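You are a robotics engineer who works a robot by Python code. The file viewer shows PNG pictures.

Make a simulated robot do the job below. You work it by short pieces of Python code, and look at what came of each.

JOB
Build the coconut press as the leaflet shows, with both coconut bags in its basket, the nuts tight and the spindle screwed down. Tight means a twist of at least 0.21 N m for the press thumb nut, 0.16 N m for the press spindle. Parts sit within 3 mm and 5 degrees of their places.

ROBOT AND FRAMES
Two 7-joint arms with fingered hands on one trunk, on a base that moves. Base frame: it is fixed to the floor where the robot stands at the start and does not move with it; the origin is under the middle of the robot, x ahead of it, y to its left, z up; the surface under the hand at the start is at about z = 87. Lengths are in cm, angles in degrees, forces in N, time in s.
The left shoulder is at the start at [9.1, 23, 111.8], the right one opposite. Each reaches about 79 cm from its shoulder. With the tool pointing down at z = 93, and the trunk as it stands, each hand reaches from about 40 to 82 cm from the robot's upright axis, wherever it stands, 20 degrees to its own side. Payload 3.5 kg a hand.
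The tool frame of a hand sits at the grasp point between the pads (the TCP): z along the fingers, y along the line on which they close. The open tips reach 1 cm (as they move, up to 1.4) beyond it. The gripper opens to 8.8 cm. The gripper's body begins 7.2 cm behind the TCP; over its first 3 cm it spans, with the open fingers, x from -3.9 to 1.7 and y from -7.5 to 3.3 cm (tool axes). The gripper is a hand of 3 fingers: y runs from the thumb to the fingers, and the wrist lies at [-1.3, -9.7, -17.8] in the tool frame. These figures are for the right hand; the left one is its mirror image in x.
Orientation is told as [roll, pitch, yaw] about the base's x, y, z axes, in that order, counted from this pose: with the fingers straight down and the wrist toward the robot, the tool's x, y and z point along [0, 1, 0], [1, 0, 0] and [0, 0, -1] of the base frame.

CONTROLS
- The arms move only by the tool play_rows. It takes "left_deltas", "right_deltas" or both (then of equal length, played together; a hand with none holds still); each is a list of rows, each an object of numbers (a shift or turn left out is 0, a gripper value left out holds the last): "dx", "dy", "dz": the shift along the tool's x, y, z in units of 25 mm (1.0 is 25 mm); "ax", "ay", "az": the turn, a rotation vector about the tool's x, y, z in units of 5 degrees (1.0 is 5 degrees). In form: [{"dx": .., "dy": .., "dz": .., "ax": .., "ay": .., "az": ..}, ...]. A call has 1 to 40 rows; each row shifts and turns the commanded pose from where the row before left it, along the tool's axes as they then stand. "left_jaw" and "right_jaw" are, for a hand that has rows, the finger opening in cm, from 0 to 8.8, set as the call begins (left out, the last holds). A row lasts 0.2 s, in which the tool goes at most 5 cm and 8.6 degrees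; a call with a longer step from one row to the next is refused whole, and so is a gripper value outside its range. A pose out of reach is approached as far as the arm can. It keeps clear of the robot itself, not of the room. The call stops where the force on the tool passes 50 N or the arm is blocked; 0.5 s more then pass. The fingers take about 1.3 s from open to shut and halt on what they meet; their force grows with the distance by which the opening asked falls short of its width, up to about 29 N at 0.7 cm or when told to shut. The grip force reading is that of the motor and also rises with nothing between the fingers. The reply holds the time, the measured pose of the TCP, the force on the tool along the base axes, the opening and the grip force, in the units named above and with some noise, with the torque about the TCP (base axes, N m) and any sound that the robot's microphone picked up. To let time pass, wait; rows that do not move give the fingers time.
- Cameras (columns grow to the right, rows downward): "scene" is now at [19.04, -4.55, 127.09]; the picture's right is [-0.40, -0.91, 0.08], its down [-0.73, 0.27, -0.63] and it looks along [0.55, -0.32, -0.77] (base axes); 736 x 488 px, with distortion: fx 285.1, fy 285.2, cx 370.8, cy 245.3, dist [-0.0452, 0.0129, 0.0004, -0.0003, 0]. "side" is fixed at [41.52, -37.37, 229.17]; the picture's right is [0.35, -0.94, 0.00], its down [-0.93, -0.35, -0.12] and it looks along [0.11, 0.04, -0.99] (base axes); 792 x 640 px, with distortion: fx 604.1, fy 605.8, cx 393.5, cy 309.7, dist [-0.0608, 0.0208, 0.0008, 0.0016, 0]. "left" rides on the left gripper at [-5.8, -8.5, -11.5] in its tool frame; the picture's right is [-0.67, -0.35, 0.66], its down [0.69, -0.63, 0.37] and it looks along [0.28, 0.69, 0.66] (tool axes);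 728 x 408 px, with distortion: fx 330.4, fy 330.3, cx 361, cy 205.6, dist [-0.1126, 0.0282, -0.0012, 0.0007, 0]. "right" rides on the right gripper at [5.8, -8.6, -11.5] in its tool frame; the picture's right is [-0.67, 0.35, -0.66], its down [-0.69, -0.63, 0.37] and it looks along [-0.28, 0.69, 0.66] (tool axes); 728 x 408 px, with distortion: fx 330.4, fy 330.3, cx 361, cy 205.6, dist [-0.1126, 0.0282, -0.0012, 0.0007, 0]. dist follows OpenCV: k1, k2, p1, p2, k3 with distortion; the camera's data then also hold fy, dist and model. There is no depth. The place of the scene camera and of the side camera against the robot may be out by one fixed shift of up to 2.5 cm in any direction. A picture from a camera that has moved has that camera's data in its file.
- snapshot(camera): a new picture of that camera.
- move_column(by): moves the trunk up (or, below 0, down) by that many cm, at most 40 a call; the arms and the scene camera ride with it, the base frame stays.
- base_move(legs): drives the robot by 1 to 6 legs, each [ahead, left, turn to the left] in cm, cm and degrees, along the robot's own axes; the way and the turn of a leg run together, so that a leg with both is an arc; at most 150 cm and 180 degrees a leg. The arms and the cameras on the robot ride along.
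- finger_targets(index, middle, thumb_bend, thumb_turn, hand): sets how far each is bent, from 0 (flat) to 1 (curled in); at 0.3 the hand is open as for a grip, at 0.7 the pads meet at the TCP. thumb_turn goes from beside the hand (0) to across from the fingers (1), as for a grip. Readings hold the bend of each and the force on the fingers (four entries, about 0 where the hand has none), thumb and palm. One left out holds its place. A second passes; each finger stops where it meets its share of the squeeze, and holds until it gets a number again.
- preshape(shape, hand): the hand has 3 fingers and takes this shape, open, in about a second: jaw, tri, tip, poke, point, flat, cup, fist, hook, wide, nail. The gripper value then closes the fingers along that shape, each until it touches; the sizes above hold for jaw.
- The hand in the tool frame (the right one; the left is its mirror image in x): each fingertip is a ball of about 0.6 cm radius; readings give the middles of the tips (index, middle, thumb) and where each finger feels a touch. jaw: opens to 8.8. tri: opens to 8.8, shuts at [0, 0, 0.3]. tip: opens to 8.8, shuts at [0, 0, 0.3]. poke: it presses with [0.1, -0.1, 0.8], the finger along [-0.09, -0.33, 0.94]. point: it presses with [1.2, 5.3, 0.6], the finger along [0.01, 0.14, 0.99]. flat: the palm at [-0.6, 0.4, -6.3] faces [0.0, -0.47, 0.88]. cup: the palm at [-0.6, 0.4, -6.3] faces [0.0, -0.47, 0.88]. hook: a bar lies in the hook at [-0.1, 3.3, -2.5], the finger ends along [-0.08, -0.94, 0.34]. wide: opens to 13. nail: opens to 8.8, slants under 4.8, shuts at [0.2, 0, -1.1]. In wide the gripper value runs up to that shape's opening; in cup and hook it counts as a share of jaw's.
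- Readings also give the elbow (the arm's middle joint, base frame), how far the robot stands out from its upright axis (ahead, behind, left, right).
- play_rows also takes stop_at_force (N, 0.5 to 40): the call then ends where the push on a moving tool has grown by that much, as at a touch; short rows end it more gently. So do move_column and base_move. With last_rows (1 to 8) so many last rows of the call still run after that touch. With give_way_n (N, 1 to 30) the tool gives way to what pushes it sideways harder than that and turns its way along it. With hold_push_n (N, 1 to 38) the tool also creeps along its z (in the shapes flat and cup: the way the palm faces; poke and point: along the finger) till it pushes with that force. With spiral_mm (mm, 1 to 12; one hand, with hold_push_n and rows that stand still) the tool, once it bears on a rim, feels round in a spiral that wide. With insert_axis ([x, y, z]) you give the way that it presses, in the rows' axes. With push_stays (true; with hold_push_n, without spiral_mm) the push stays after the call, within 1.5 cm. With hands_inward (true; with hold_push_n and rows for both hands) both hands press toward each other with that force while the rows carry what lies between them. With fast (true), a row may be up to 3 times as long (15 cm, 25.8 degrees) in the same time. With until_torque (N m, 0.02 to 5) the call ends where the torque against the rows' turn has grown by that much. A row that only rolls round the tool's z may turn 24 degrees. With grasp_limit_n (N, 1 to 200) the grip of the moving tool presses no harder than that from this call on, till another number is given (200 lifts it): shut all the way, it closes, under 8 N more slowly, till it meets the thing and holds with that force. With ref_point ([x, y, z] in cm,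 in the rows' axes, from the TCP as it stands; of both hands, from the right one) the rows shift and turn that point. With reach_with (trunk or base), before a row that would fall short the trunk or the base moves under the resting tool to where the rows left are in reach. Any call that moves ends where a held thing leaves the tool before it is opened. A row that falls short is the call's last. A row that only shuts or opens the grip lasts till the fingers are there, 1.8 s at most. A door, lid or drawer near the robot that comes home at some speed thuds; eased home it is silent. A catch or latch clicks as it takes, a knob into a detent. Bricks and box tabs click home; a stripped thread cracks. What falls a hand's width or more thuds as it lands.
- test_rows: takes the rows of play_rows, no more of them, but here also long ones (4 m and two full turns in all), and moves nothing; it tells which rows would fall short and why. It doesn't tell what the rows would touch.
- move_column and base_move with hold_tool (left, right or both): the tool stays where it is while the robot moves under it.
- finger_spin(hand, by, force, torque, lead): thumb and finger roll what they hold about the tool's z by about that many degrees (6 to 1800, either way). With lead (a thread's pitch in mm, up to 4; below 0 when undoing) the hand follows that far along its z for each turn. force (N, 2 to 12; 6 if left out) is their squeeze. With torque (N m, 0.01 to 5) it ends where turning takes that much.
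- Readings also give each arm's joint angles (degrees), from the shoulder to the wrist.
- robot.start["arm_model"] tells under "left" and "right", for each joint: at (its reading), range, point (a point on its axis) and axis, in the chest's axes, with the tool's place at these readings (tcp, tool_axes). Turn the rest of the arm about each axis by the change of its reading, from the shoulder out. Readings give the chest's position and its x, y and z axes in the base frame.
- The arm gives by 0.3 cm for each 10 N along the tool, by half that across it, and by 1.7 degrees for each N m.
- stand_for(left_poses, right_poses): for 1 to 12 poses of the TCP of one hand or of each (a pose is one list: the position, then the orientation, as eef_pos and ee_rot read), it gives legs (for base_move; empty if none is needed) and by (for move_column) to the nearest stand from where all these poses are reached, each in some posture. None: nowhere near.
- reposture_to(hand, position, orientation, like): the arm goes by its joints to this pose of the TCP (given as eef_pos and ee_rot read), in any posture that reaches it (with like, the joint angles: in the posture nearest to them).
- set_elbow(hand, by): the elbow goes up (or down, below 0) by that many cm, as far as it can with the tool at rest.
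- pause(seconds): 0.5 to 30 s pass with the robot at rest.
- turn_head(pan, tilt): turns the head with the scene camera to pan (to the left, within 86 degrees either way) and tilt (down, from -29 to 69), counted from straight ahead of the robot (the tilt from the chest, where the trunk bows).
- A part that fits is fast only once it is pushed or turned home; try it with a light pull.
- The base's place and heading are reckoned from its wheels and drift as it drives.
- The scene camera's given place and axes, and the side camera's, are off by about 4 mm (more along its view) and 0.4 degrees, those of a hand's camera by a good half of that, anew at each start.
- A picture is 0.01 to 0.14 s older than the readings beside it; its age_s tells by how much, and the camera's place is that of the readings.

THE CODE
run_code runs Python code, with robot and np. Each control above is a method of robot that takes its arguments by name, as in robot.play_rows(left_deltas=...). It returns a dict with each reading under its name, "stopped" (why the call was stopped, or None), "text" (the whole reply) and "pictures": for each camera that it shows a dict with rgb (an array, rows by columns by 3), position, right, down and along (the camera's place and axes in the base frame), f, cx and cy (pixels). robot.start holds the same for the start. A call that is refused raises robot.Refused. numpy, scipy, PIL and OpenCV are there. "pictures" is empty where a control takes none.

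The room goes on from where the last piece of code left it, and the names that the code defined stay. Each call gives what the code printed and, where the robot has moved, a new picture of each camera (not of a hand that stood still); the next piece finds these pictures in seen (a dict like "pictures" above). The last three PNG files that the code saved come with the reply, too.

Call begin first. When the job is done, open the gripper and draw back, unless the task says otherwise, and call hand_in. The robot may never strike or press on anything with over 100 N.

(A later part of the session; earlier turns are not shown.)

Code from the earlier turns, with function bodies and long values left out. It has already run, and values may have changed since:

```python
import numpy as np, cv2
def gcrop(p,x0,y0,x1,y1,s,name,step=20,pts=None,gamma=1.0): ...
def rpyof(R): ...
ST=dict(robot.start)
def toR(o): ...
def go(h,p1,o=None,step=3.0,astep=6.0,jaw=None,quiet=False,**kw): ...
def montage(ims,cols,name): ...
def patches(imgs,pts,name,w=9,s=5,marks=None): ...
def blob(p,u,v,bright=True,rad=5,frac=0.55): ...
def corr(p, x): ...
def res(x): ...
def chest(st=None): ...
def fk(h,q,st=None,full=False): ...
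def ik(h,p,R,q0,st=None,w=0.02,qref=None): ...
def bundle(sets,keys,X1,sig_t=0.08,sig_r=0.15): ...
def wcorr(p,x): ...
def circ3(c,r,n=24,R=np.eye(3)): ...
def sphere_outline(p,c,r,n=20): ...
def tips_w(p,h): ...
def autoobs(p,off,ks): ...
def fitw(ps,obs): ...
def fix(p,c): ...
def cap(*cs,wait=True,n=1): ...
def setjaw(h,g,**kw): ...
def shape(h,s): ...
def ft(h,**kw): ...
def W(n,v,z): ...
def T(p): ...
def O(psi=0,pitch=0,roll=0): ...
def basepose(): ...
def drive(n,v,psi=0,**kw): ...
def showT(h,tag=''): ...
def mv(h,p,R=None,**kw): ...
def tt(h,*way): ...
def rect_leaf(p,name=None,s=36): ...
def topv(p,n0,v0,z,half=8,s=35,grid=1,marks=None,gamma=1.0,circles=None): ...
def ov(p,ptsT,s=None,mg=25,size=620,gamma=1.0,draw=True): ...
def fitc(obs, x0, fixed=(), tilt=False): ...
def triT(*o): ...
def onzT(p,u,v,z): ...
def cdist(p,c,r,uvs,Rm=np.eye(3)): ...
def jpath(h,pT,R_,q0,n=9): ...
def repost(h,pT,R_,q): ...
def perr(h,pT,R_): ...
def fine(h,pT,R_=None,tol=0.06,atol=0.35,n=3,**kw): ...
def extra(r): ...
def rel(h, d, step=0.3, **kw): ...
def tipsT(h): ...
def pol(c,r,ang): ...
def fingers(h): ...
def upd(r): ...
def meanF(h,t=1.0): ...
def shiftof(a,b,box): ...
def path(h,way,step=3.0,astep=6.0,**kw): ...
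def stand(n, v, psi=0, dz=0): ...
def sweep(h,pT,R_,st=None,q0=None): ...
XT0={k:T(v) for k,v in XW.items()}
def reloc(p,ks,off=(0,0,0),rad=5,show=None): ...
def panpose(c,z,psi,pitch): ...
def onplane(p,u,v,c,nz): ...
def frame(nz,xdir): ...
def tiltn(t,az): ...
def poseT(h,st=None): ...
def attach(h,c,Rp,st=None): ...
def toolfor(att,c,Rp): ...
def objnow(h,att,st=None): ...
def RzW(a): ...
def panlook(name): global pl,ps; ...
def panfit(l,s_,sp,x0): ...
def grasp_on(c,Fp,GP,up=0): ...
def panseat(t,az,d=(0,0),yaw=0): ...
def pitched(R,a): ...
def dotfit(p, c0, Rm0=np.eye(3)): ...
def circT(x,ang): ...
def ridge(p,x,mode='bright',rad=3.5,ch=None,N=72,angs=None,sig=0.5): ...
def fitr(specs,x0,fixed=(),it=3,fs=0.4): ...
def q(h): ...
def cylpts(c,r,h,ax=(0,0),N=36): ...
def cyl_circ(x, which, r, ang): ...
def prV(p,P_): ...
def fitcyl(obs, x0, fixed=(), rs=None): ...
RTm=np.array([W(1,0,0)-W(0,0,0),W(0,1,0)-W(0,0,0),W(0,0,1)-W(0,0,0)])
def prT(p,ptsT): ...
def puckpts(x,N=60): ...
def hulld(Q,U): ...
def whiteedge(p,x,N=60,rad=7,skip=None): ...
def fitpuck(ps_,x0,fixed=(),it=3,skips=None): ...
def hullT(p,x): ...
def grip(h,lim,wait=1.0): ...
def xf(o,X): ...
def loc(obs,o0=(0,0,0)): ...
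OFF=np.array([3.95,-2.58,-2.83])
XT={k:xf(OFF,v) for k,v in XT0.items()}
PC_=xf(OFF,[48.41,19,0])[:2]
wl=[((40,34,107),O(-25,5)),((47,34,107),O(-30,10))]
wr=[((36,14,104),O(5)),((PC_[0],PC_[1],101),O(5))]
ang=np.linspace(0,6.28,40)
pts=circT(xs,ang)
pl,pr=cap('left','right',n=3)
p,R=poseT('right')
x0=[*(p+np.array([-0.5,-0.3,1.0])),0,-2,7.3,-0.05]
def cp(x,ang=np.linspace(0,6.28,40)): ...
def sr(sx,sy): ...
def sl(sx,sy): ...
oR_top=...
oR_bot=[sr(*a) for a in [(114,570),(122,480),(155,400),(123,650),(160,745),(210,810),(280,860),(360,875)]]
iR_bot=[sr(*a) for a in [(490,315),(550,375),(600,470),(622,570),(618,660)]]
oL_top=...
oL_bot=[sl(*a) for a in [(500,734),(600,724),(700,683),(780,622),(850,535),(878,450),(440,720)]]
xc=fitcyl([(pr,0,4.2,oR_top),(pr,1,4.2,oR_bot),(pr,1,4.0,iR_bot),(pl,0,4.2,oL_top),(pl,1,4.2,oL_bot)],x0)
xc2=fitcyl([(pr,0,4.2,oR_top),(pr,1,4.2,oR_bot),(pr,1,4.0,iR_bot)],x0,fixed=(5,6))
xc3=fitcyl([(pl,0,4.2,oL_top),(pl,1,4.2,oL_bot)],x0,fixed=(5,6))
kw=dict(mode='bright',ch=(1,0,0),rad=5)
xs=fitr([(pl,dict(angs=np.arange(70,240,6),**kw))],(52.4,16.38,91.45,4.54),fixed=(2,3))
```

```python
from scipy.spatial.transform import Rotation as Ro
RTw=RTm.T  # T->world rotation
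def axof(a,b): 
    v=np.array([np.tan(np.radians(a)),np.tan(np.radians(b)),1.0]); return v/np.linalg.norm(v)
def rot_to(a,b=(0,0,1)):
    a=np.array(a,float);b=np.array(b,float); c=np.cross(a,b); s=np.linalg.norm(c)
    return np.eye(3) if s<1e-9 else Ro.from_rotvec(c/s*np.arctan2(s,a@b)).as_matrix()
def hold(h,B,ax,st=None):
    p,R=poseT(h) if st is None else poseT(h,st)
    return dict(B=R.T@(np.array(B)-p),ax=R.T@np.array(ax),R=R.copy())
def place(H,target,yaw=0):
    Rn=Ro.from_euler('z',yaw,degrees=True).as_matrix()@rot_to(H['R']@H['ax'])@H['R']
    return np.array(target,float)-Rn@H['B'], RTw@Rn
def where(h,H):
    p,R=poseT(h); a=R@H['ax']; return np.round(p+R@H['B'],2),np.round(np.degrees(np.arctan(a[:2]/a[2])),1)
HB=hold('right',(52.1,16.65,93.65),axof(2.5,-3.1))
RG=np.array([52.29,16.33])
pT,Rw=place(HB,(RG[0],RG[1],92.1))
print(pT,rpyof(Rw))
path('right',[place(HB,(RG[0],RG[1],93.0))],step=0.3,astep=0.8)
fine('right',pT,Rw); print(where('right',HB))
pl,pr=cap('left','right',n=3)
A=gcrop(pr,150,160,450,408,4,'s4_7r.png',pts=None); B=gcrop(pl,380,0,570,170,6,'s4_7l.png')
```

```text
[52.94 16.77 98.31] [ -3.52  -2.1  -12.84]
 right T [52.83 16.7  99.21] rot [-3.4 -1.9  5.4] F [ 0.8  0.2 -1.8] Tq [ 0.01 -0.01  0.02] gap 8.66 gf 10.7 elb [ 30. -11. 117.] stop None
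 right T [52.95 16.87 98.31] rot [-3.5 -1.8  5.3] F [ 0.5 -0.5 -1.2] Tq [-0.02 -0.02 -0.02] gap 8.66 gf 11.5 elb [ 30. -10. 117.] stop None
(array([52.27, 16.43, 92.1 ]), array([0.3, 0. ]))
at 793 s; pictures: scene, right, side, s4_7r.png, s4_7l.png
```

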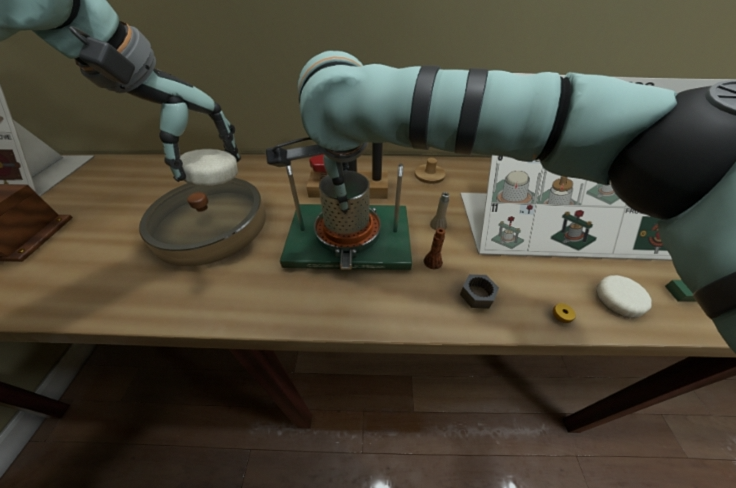

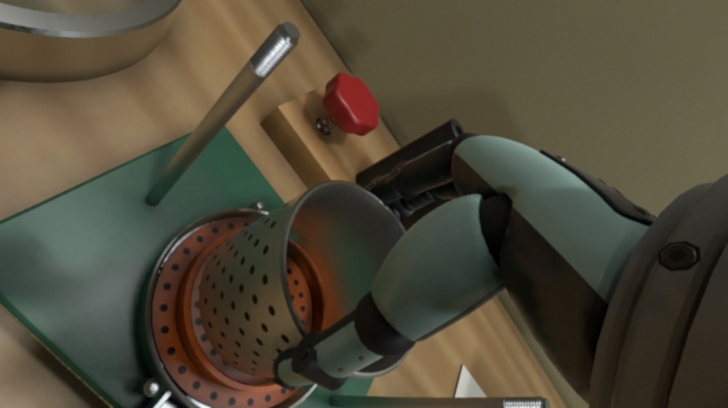

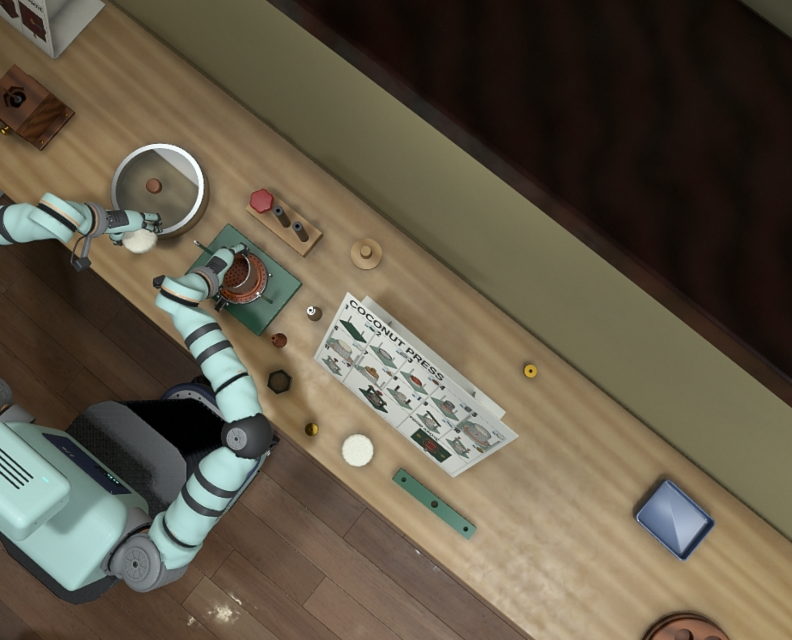

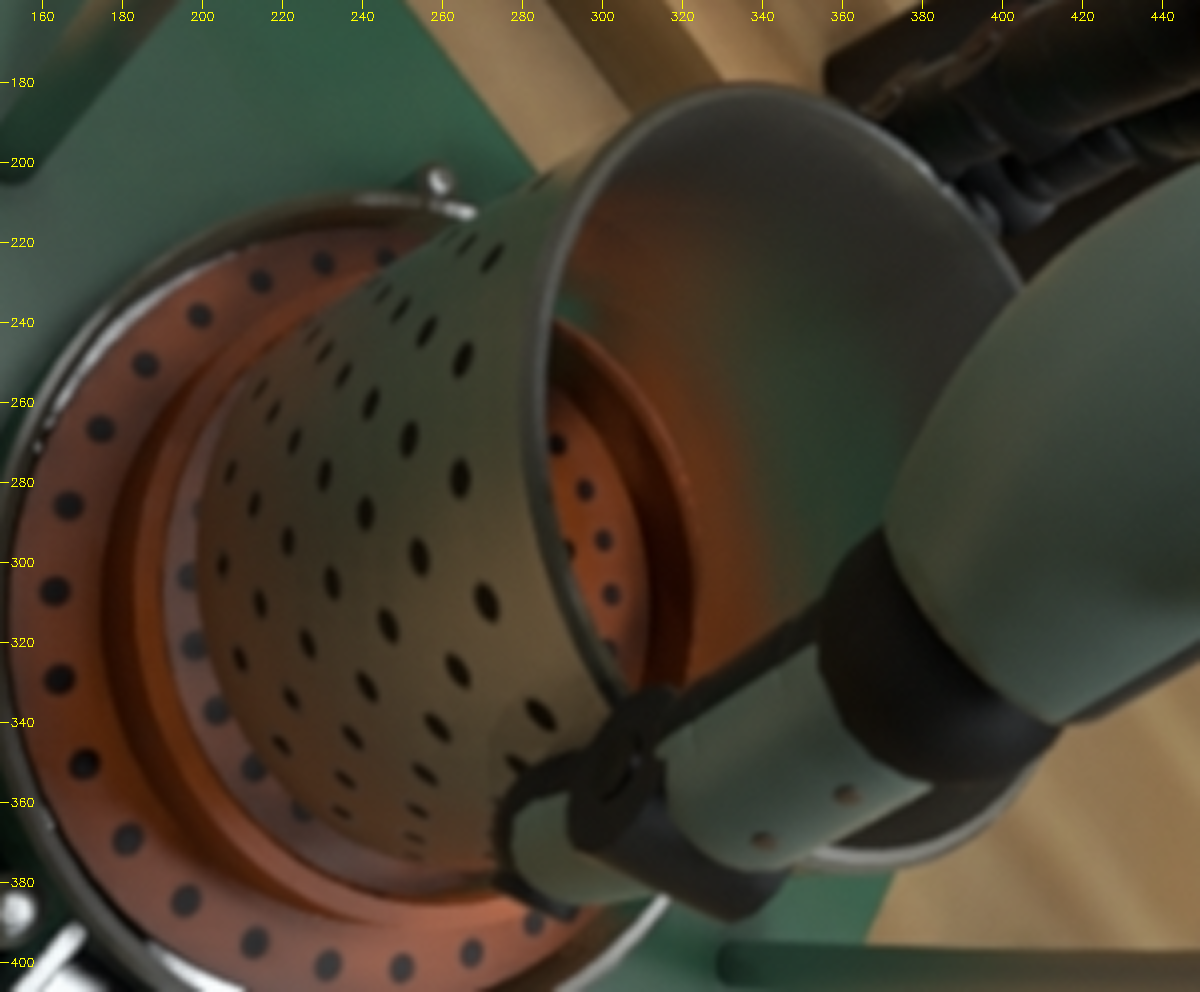

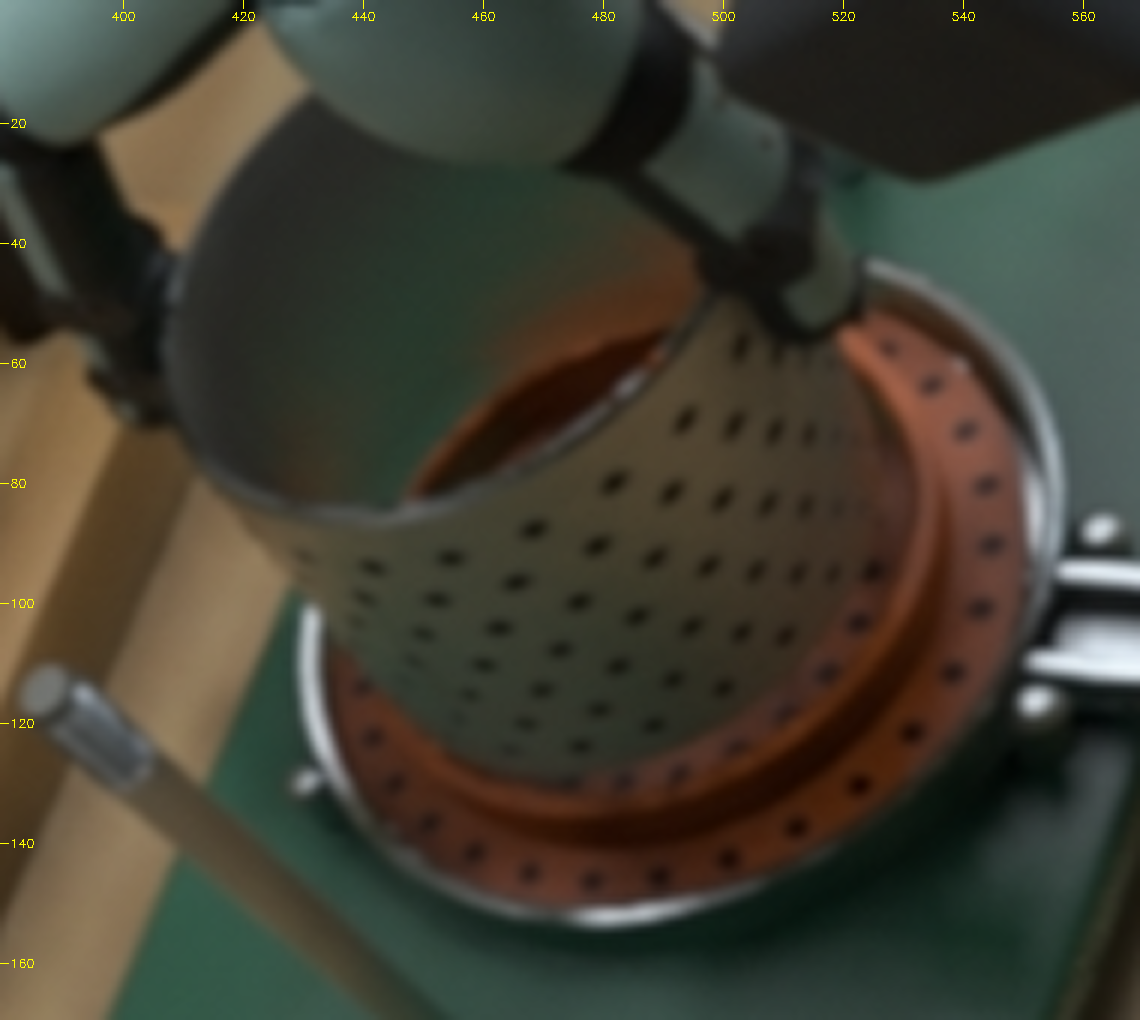

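```python
rel('right',(0,-0.05,-1.0),step=0.08,stop_at_force=4); print(where('right',HB))
if ST['stopped'] is None:
    rel('right',(0,0,-1.1),step=0.08,stop_at_force=4); print(where('right',HB))
fingers('right'); print(meanF('right',1))
pl,pr=cap('left','right',n=2)
A=gcrop(pr,150,160,450,408,3,'s4_8r.png',pts=None); B=gcrop(pl,380,0,570,170,4,'s4_8l.png')
```

```text
right T [52.94 16.74 97.11] rot [-3.5 -1.8  5.4] F [-0.2 -0.2 -1.3] Tq [-0.03  0.01 -0.01] gap 8.66 gf 10.8 elb [ 30. -10. 116.] stop None
(array([52.26, 16.3 , 90.9 ]), array([0.3, 0. ]))
  >> stopped in row 14 (right hand): the force on the tool changed by as much as was asked; the commanded pose now lies on the row's line, as far along as the tool got
 right T [53.07 16.75 96.48] rot [-3.5 -1.8  5.3] F [-0.9  0.7 -0.3] Tq [0.02 0.05 0.03] gap 8.66 gf 11.2 elb [ 30. -10. 116.] stop stopped in row 14 (right hand): the force on the tool changed by as much as was asked; the commanded pose now lies on the row's line, as far along as the tool got
(array([52.39, 16.31, 90.27]), array([0.3, 0. ]))
   gap 8.66 gf 11.2 ff [8.3, 4.4, 0.0, 0.0, 13.8, 0.0] tips [[0.5, 4.57, 0.39], [-0.81, 4.08, 0.4], [0.04, -4.95, 0.11]] touch [[0.47, 3.73, -1.15], [-0.86, 3.68, 0.38], [-0.05, -4.49, -1.16]]
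(array([-0.76,  0.7 , -1.  ]), array([-0.02,  0.  , -0.01]))
at 801 s; pictures: scene, right, side, s4_8r.png, s4_8l.png
```

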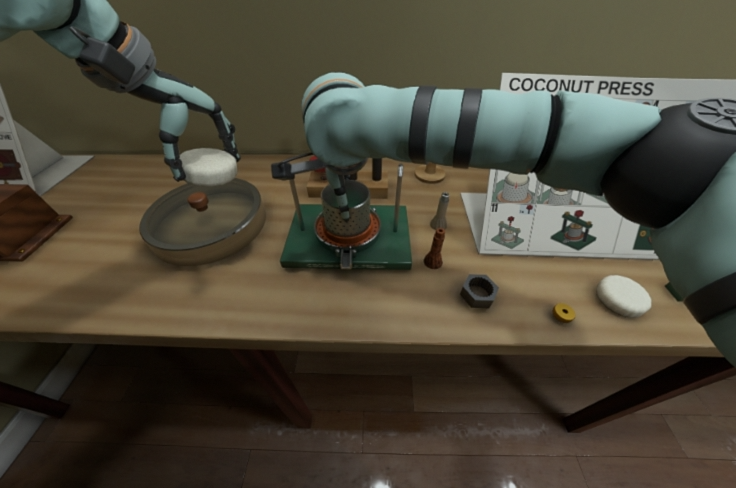

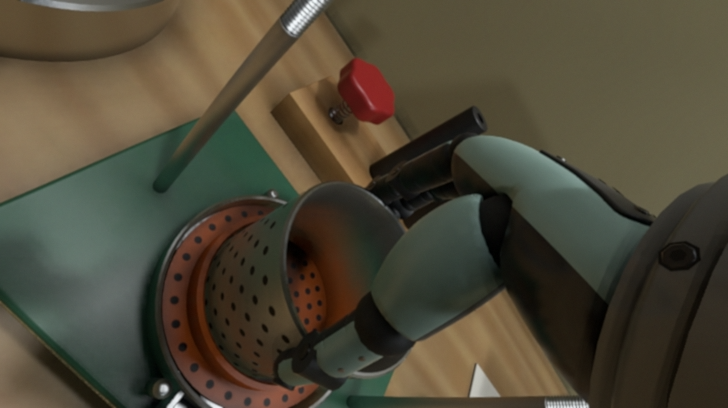

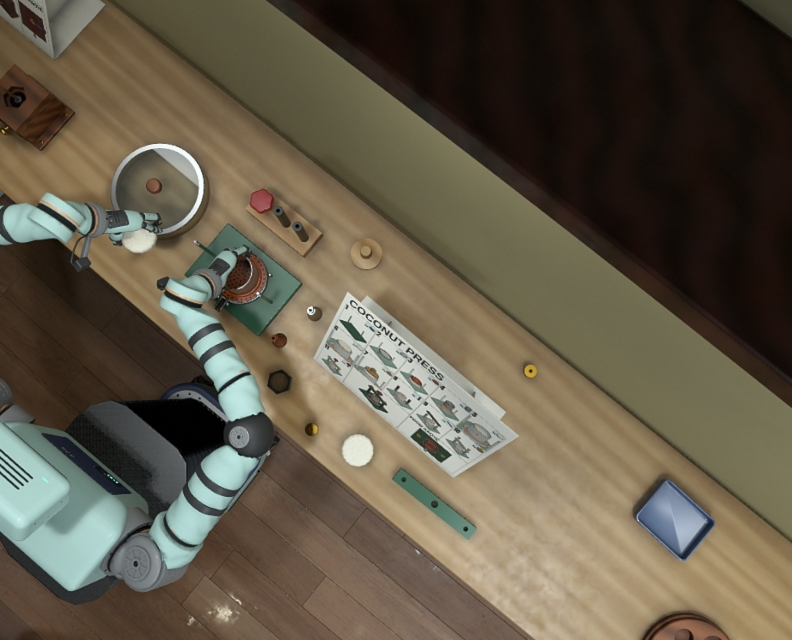

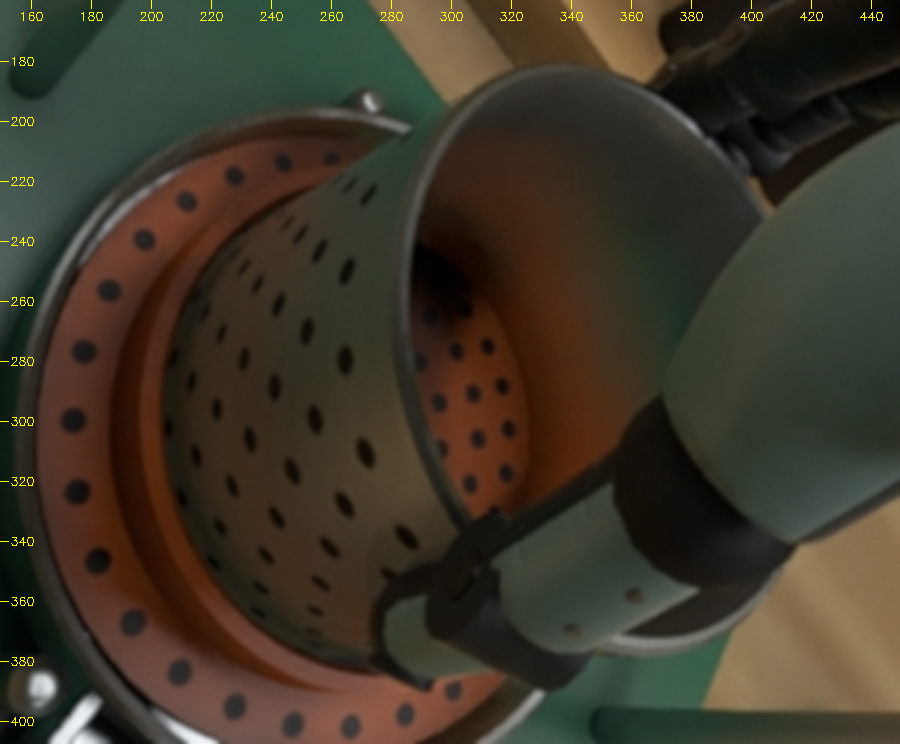

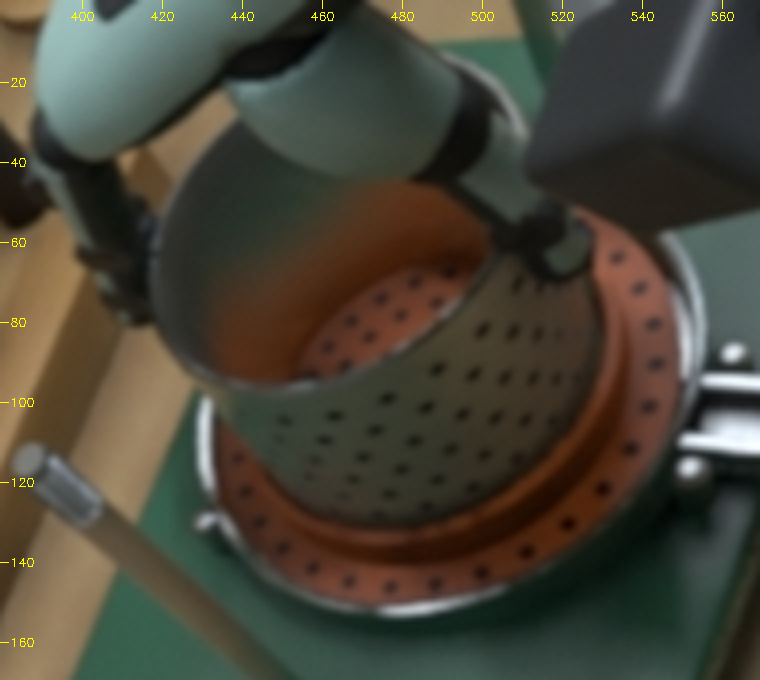

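```python
setjaw('right',10.8); upd(robot.pause(seconds=0.6)); fingers('right')
assert ST['right_touch'] is None if 'right_touch' in ST and False else True
if max(ST['right_finger forces'])<0.5:
    rel('right',(0,0,3),step=0.4); fingers('right')
    path('right',[((52,15,109),O(8)),((44,-2,110),O(50,10))],step=2)
    shape('right','jaw'); setjaw('right',3)
pl,pr=cap('left','right',n=3)
xb=fitr([(pr,dict(mode='bright',N=48,rad=4)),(pl,dict(mode='bright',N=48,rad=4))],(52.3,16.3,97.6,4.1),it=3)
pts=circT(xb,ang)
montage([ov(pl,pts,size=650,mg=60),ov(pr,pts,size=650,mg=60)],2,'s4_9.png'); print(q('right'))
```

```text
gap 10.74 gf 0.0 ff [0.1, 0.0, 0.0, 0.0, 0.0, 0.0] tips [[0.45, 5.91, -0.28], [-0.89, 5.97, -0.26], [0.02, -5.99, -0.34]] touch None
 right T [53.06 16.79 99.23] rot [-3.5 -1.8  5.4] F [-0.4 -0.8 -1.2] Tq [-0.02  0.    0.03] gap 10.74 gf 0.0 elb [ 30. -10. 117.] stop None
   gap 10.74 gf 0.0 ff [0.0, 0.0, 0.1, 0.1, 0.0, 0.0] tips [[0.45, 5.91, -0.28], [-0.89, 5.97, -0.26], [0.02, -5.99, -0.34]] touch None
 right T [ 43.95  -2.05 110.21] rot [-0.2  9.8 49.8] F [0.6 0.2 0.3] Tq [-0.02  0.03  0.01] gap 10.74 gf 0.0 elb [ 23. -28. 119.] stop None
fit [52.59 16.55 97.66  4.17] n [45, 44] med 0.71
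[ 102.   65.  -56.   94.  133. -101.   36.]
at 813 s; pictures: scene, right, side, s4_9.png
```

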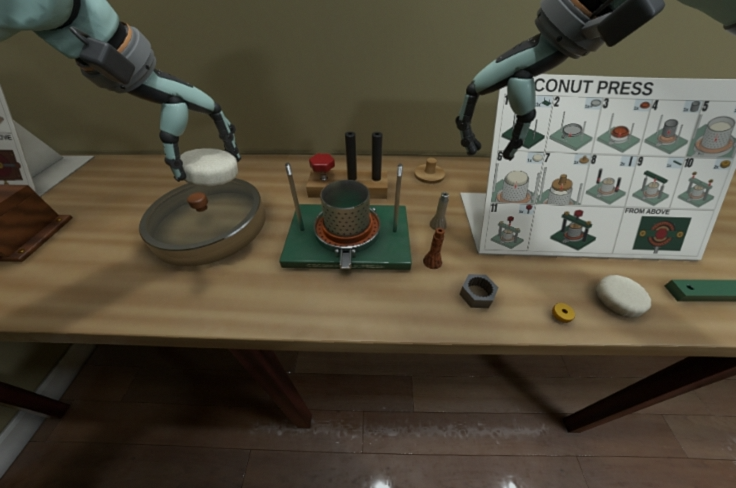

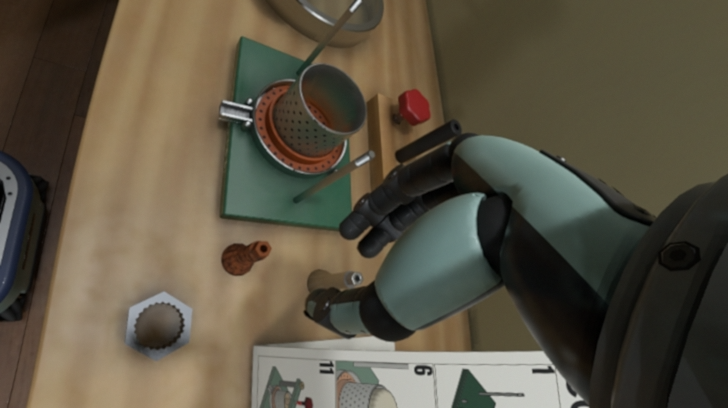

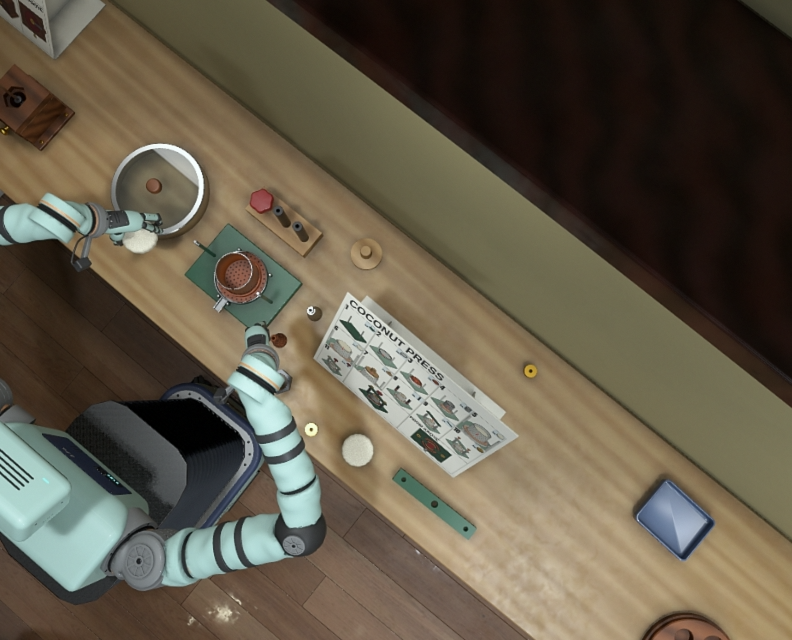

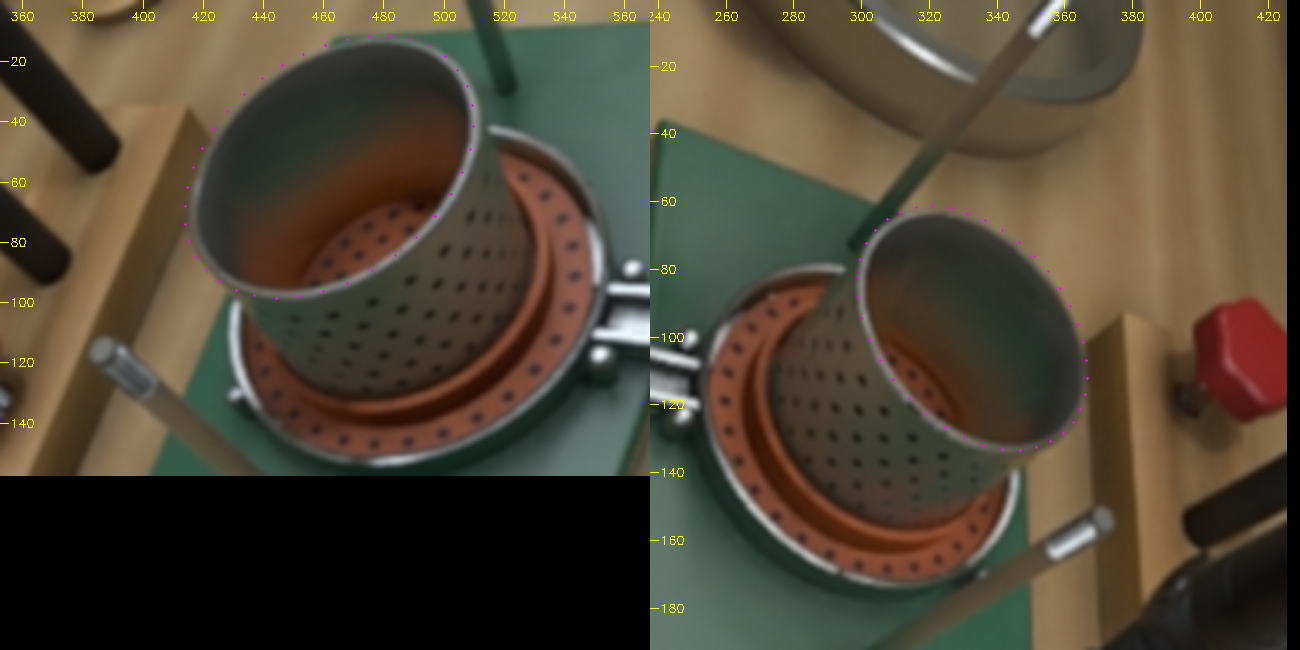

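```python
xb=fitr([(pr,dict(mode='rise',N=48,rad=2.5)),(pl,dict(mode='rise',N=48,rad=2.5))],(52.45,16.4,97.6,3.98),it=3)
xs=fitr([(pl,dict(angs=np.arange(60,230,6),**kw)),(pr,dict(angs=np.arange(160,330,6),**kw))],(52.4,16.38,91.45,4.54),fixed=(3,))
print('postL top',onzT(pl,*blob(pl,386.5,115.5,rad=3),103.24), 'postR top', onzT(pr,*blob(pr,371,153.5,rad=2),103.24))
print(XT['postL'],XT['postR'])
o1,_=reloc(pl,['pinFR','pinFL','pinBL','postL'],OFF); o2,_=reloc(pr,['pinFR','pinFL','brown','silver'],OFF)
a=topv(pl,52.4,16.4,88.85,half=11,s=30,marks=None,circles=[(XT['postL'][0],XT['postL'][1],0.4),(XT['postR'][0],XT['postR'][1],0.4)])
b=topv(pr,52.4,16.4,88.85,half=11,s=30,circles=[(XT['postL'][0],XT['postL'][1],0.4),(XT['postR'][0],XT['postR'][1],0.4)])
c=topv(pl,xb[0],xb[1],xb[2],half=6,s=55,circles=[(xb[0],xb[1],xb[3])]); d=topv(pr,xb[0],xb[1],xb[2],half=6,s=55,circles=[(xb[0],xb[1],xb[3])])
montage([a,b,c,d],2,'s4_10.png')
```

```text
fit [52.48 16.52 97.58  3.94] n [48, 48] med 0.29
fit [52.33 16.55 91.46  4.54] n [29, 26] med 0.47
postL top [ 52.76  25.13 103.24] postR top [ 52.     7.67 103.24]
[ 52.83  25.25 103.23] [ 51.9    7.58 103.25]
reloc [ 3.83 -2.78 -3.52] {'pinFR': np.float64(0.4), 'pinFL': np.float64(0.1), 'pinBL': np.float64(2.5), 'postL': np.float64(1.2)}
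reloc [ 3.98 -2.5  -2.81] {'pinFR': np.float64(4.4), 'pinFL': np.float64(0.8), 'brown': np.float64(0.4), 'silver': np.float64(0.6)}
at 813 s; pictures: s4_10.png
```

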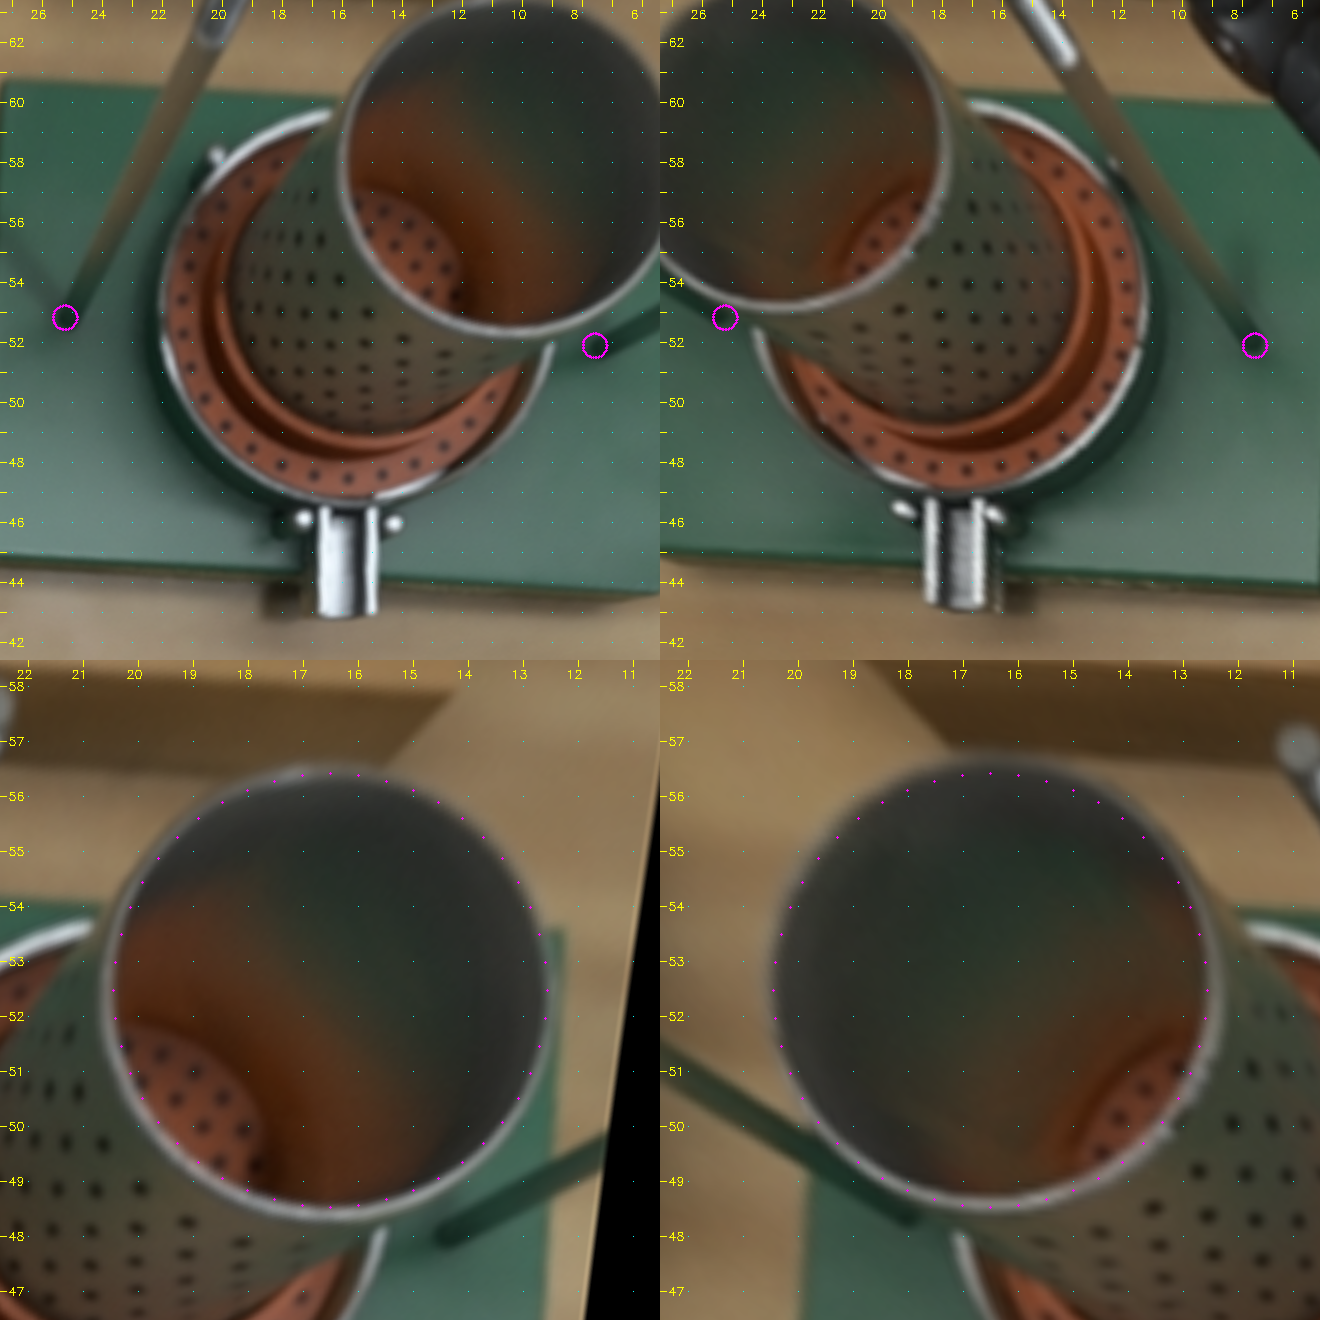

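```python
BC=np.array([52.5,16.45]); ZRIM=97.6
wl=[((50,22,107),O(-12)),((52.4,16.4,106),O(-8)),((52.4,16.4,101),O(-8))]
print(tt('left',*wl))
path('left',wl,step=1.2,astep=3)
fingers('left')
pl,pr=cap('left','right',n=3)
p,R=poseT('left')
x0=(p[0]+0.1,p[1],p[2]-1.6,3.67,2.15,0.5,0,0)
montage([ov(pl,hullT(pl,x0),size=700,mg=50),ov(pr,hullT(pr,x0),size=700,mg=50)],2,'s5_4.png')
```

```text
every row is in reach
 left T [ 52.47  16.27 100.86] rot [ 0.3  0.1 -8. ] F [ 0.7 -0.1 -0.4] Tq [-0.    0.01 -0.05] gap 7.37 gf 7.2 elb [ 30.  45. 119.] stop None
   gap 7.37 gf 7.2 ff [2.3, 3.9, 0.0, 0.0, 6.3, 0.0] tips [[-0.56, 4.33, 0.38], [1.01, 4.12, 0.38], [-0.01, -3.83, 0.26]] touch [[-0.39, 3.71, -0.08], [0.95, 3.62, 0.45], [0.13, -3.37, 0.32]]
at 818 s; pictures: scene, left, side, s5_4.png
```

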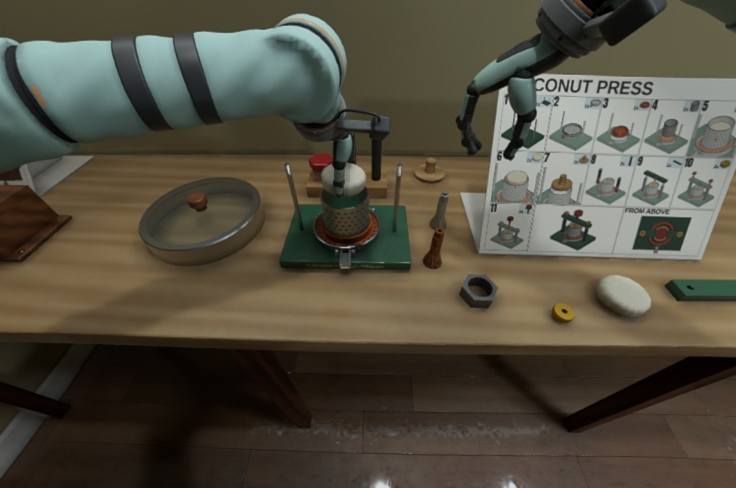

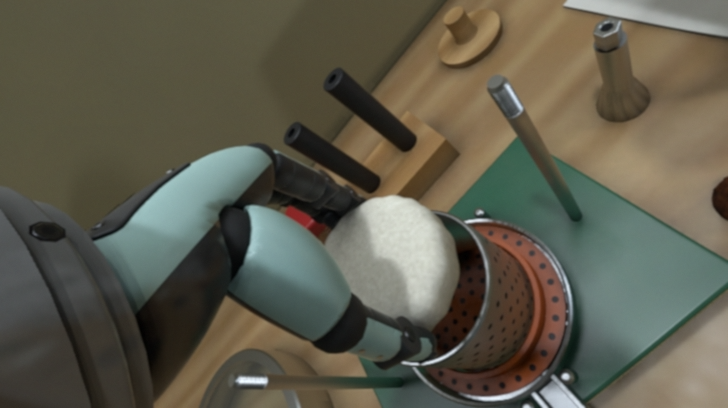

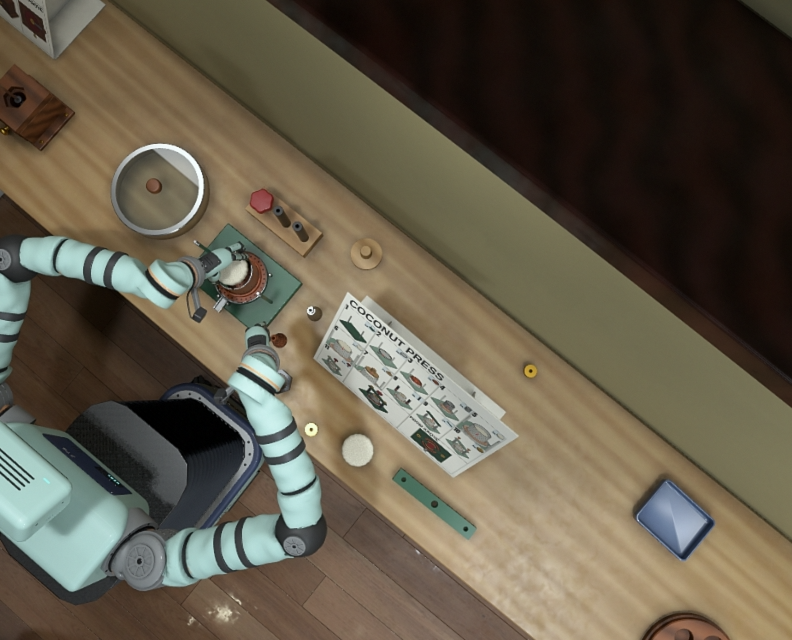

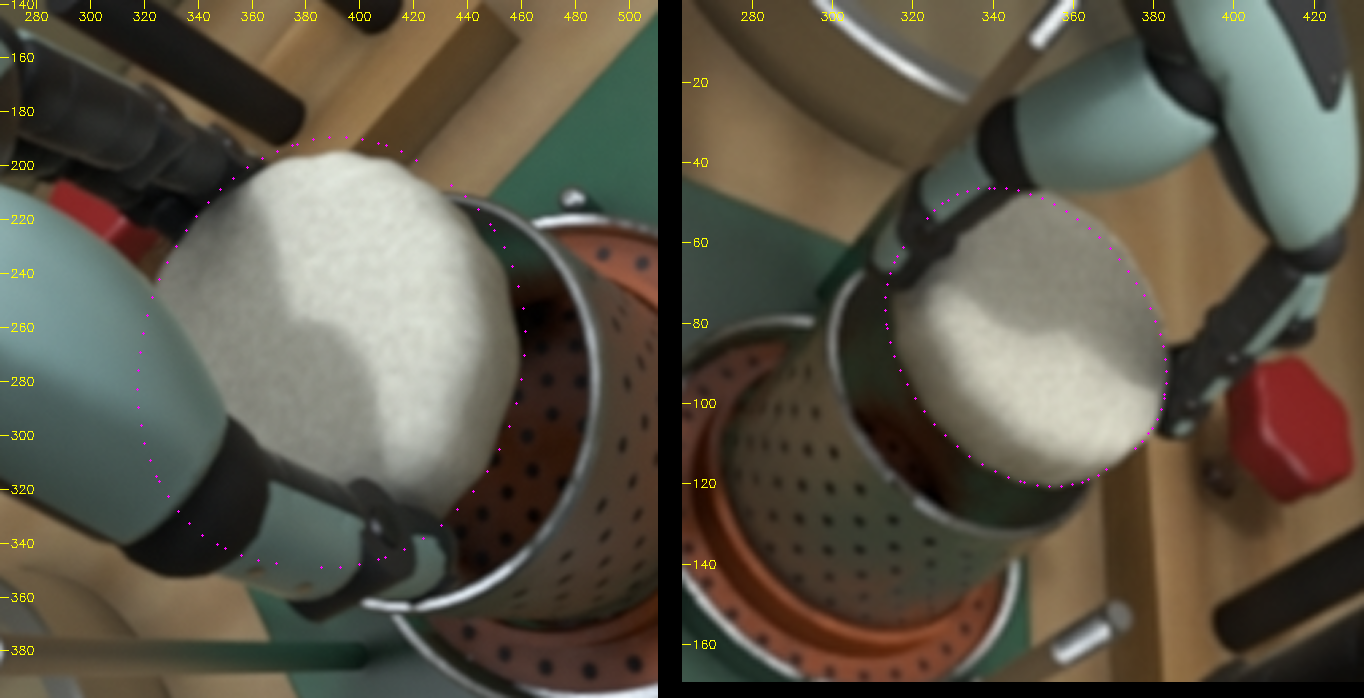

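```python
xg,E=fitpuck([pl,pr],(p[0]+0.1,p[1]+0.15,p[2]-1.6,3.67,2.15,0.5,0,0),fixed=(3,4,5),skips={0:lambda u,v:(u<362 or v>325),1:lambda u,v:(v<78 and u<348) or (u>380 and v<110)})
xb1=fitr([(pl,dict(mode='bright',angs=np.arange(170,290,5),rad=5)),(pr,dict(mode='bright',angs=np.arange(165,290,6),rad=3))],(52.5,16.45,97.6,4.07),fixed=(3,))
xb2=fitr([(pl,dict(mode='bright',angs=np.arange(170,310,5),rad=5))],(52.5,16.45,97.6,4.07),fixed=(2,3))
print(p)
montage([ov(pl,list(hullT(pl,xg))+list(circT(xb1,ang)),size=700,mg=30),ov(pr,list(hullT(pr,xg))+list(circT(xb1,ang)),size=700,mg=30)],2,'s5_5.png')
```

```text
puck [52.67 16.48 99.18  3.67  2.15  0.5   0.46 -6.53] [25, 37] med 0.72
fit [52.57 16.49 97.34  4.07] n [23, 21] med 0.2
fit [52.46 16.47 97.6   4.07] n [25] med 0.1
[ 52.45  16.25 100.9 ]
at 818 s; pictures: s5_5.png
```

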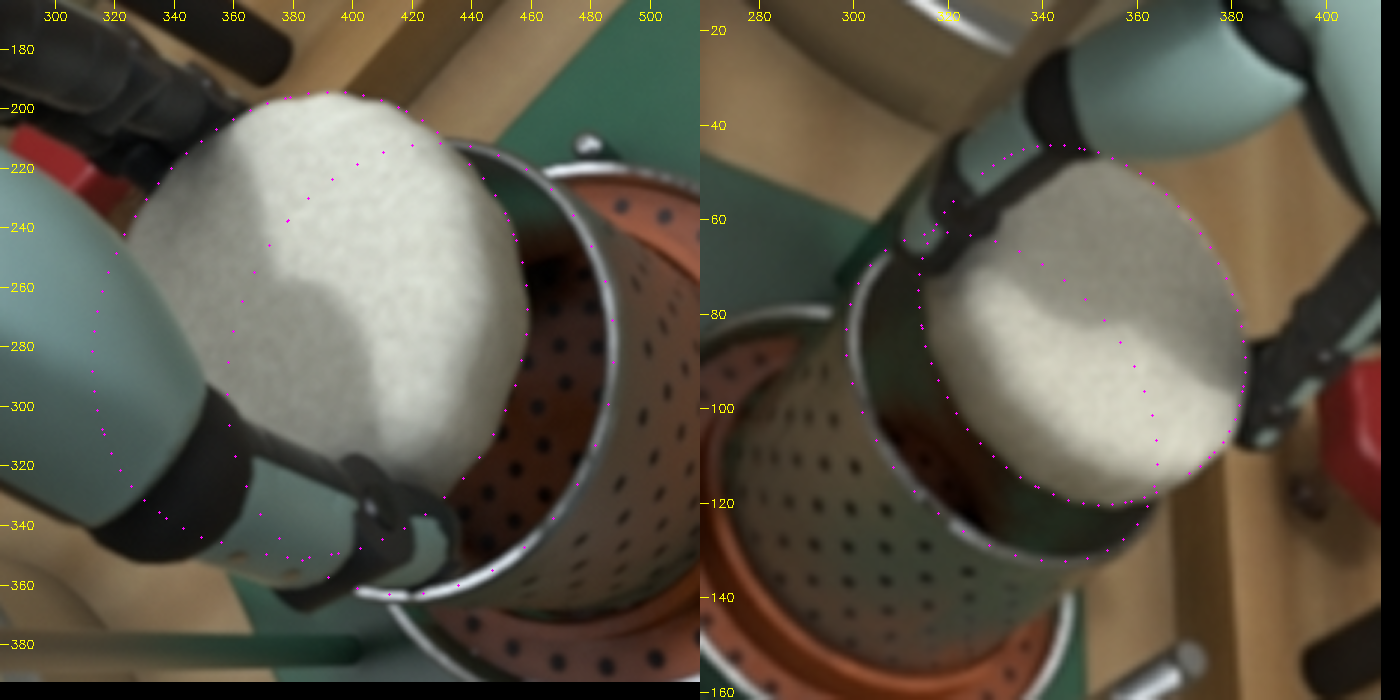

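```python
ax=axof(xg[6],xg[7]); HG=hold('left',np.array([xg[0],xg[1],xg[2]+1.075])-1.075*ax,ax)
BC=np.array([52.53,16.48])
path('left',[place(HG,(*BC,98.6))],step=0.3,astep=1.0)
fine('left',*place(HG,(*BC,98.1))); print(where('left',HG))
rel('left',(0,0,-1.3),step=0.08,stop_at_force=3.5); print(where('left',HG)); fingers('left'); print(tipsT('left'))
pl,pr=cap('left','right',n=2)
pts=circT((*BC,97.6,5.5),ang)
montage([ov(pl,pts,size=700,mg=30,draw=False),ov(pr,pts,size=700,mg=30,draw=False)],2,'s5_6.png')
```

```text
left T [ 52.26  16.3  100.63] rot [-6.3 -1.1 -7.5] F [-0.   0.7 -0.4] Tq [0.05 0.02 0.01] gap 7.37 gf 7.5 elb [ 30.  47. 118.] stop None
 left T [52.22 16.38 99.77] rot [-6.3 -1.5 -8.2] F [-0.4  0.3  0.1] Tq [ 0.01  0.01 -0.02] gap 7.22 gf 7.3 elb [ 30.  47. 117.] stop None
(array([52.45, 16.52, 98.03]), array([-0.3,  0.1]))
 left T [52.18 16.32 98.57] rot [-6.3 -1.7 -8.2] F [ 0.2 -0.8  0.2] Tq [-0.02 -0.03 -0.03] gap 7.21 gf 7.7 elb [ 30.  47. 117.] stop None
(array([52.43, 16.46, 96.83]), array([-0.5,  0.2]))
   gap 7.21 gf 7.7 ff [2.3, 5.4, 0.0, 0.0, 6.5, 0.0] tips [[-0.56, 4.33, 0.38], [0.88, 4.09, 0.43], [0.07, -3.9, 0.28]] touch [[-0.51, 3.69, -0.14], [1.03, 3.77, 0.56], [0.2, -3.36, 0.32]]
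[[56.39 15.1  98.38]
 [56.36 16.55 98.17]
 [48.34 16.91 98.17]]
at 826 s; pictures: scene, left, side, s5_6.png
```

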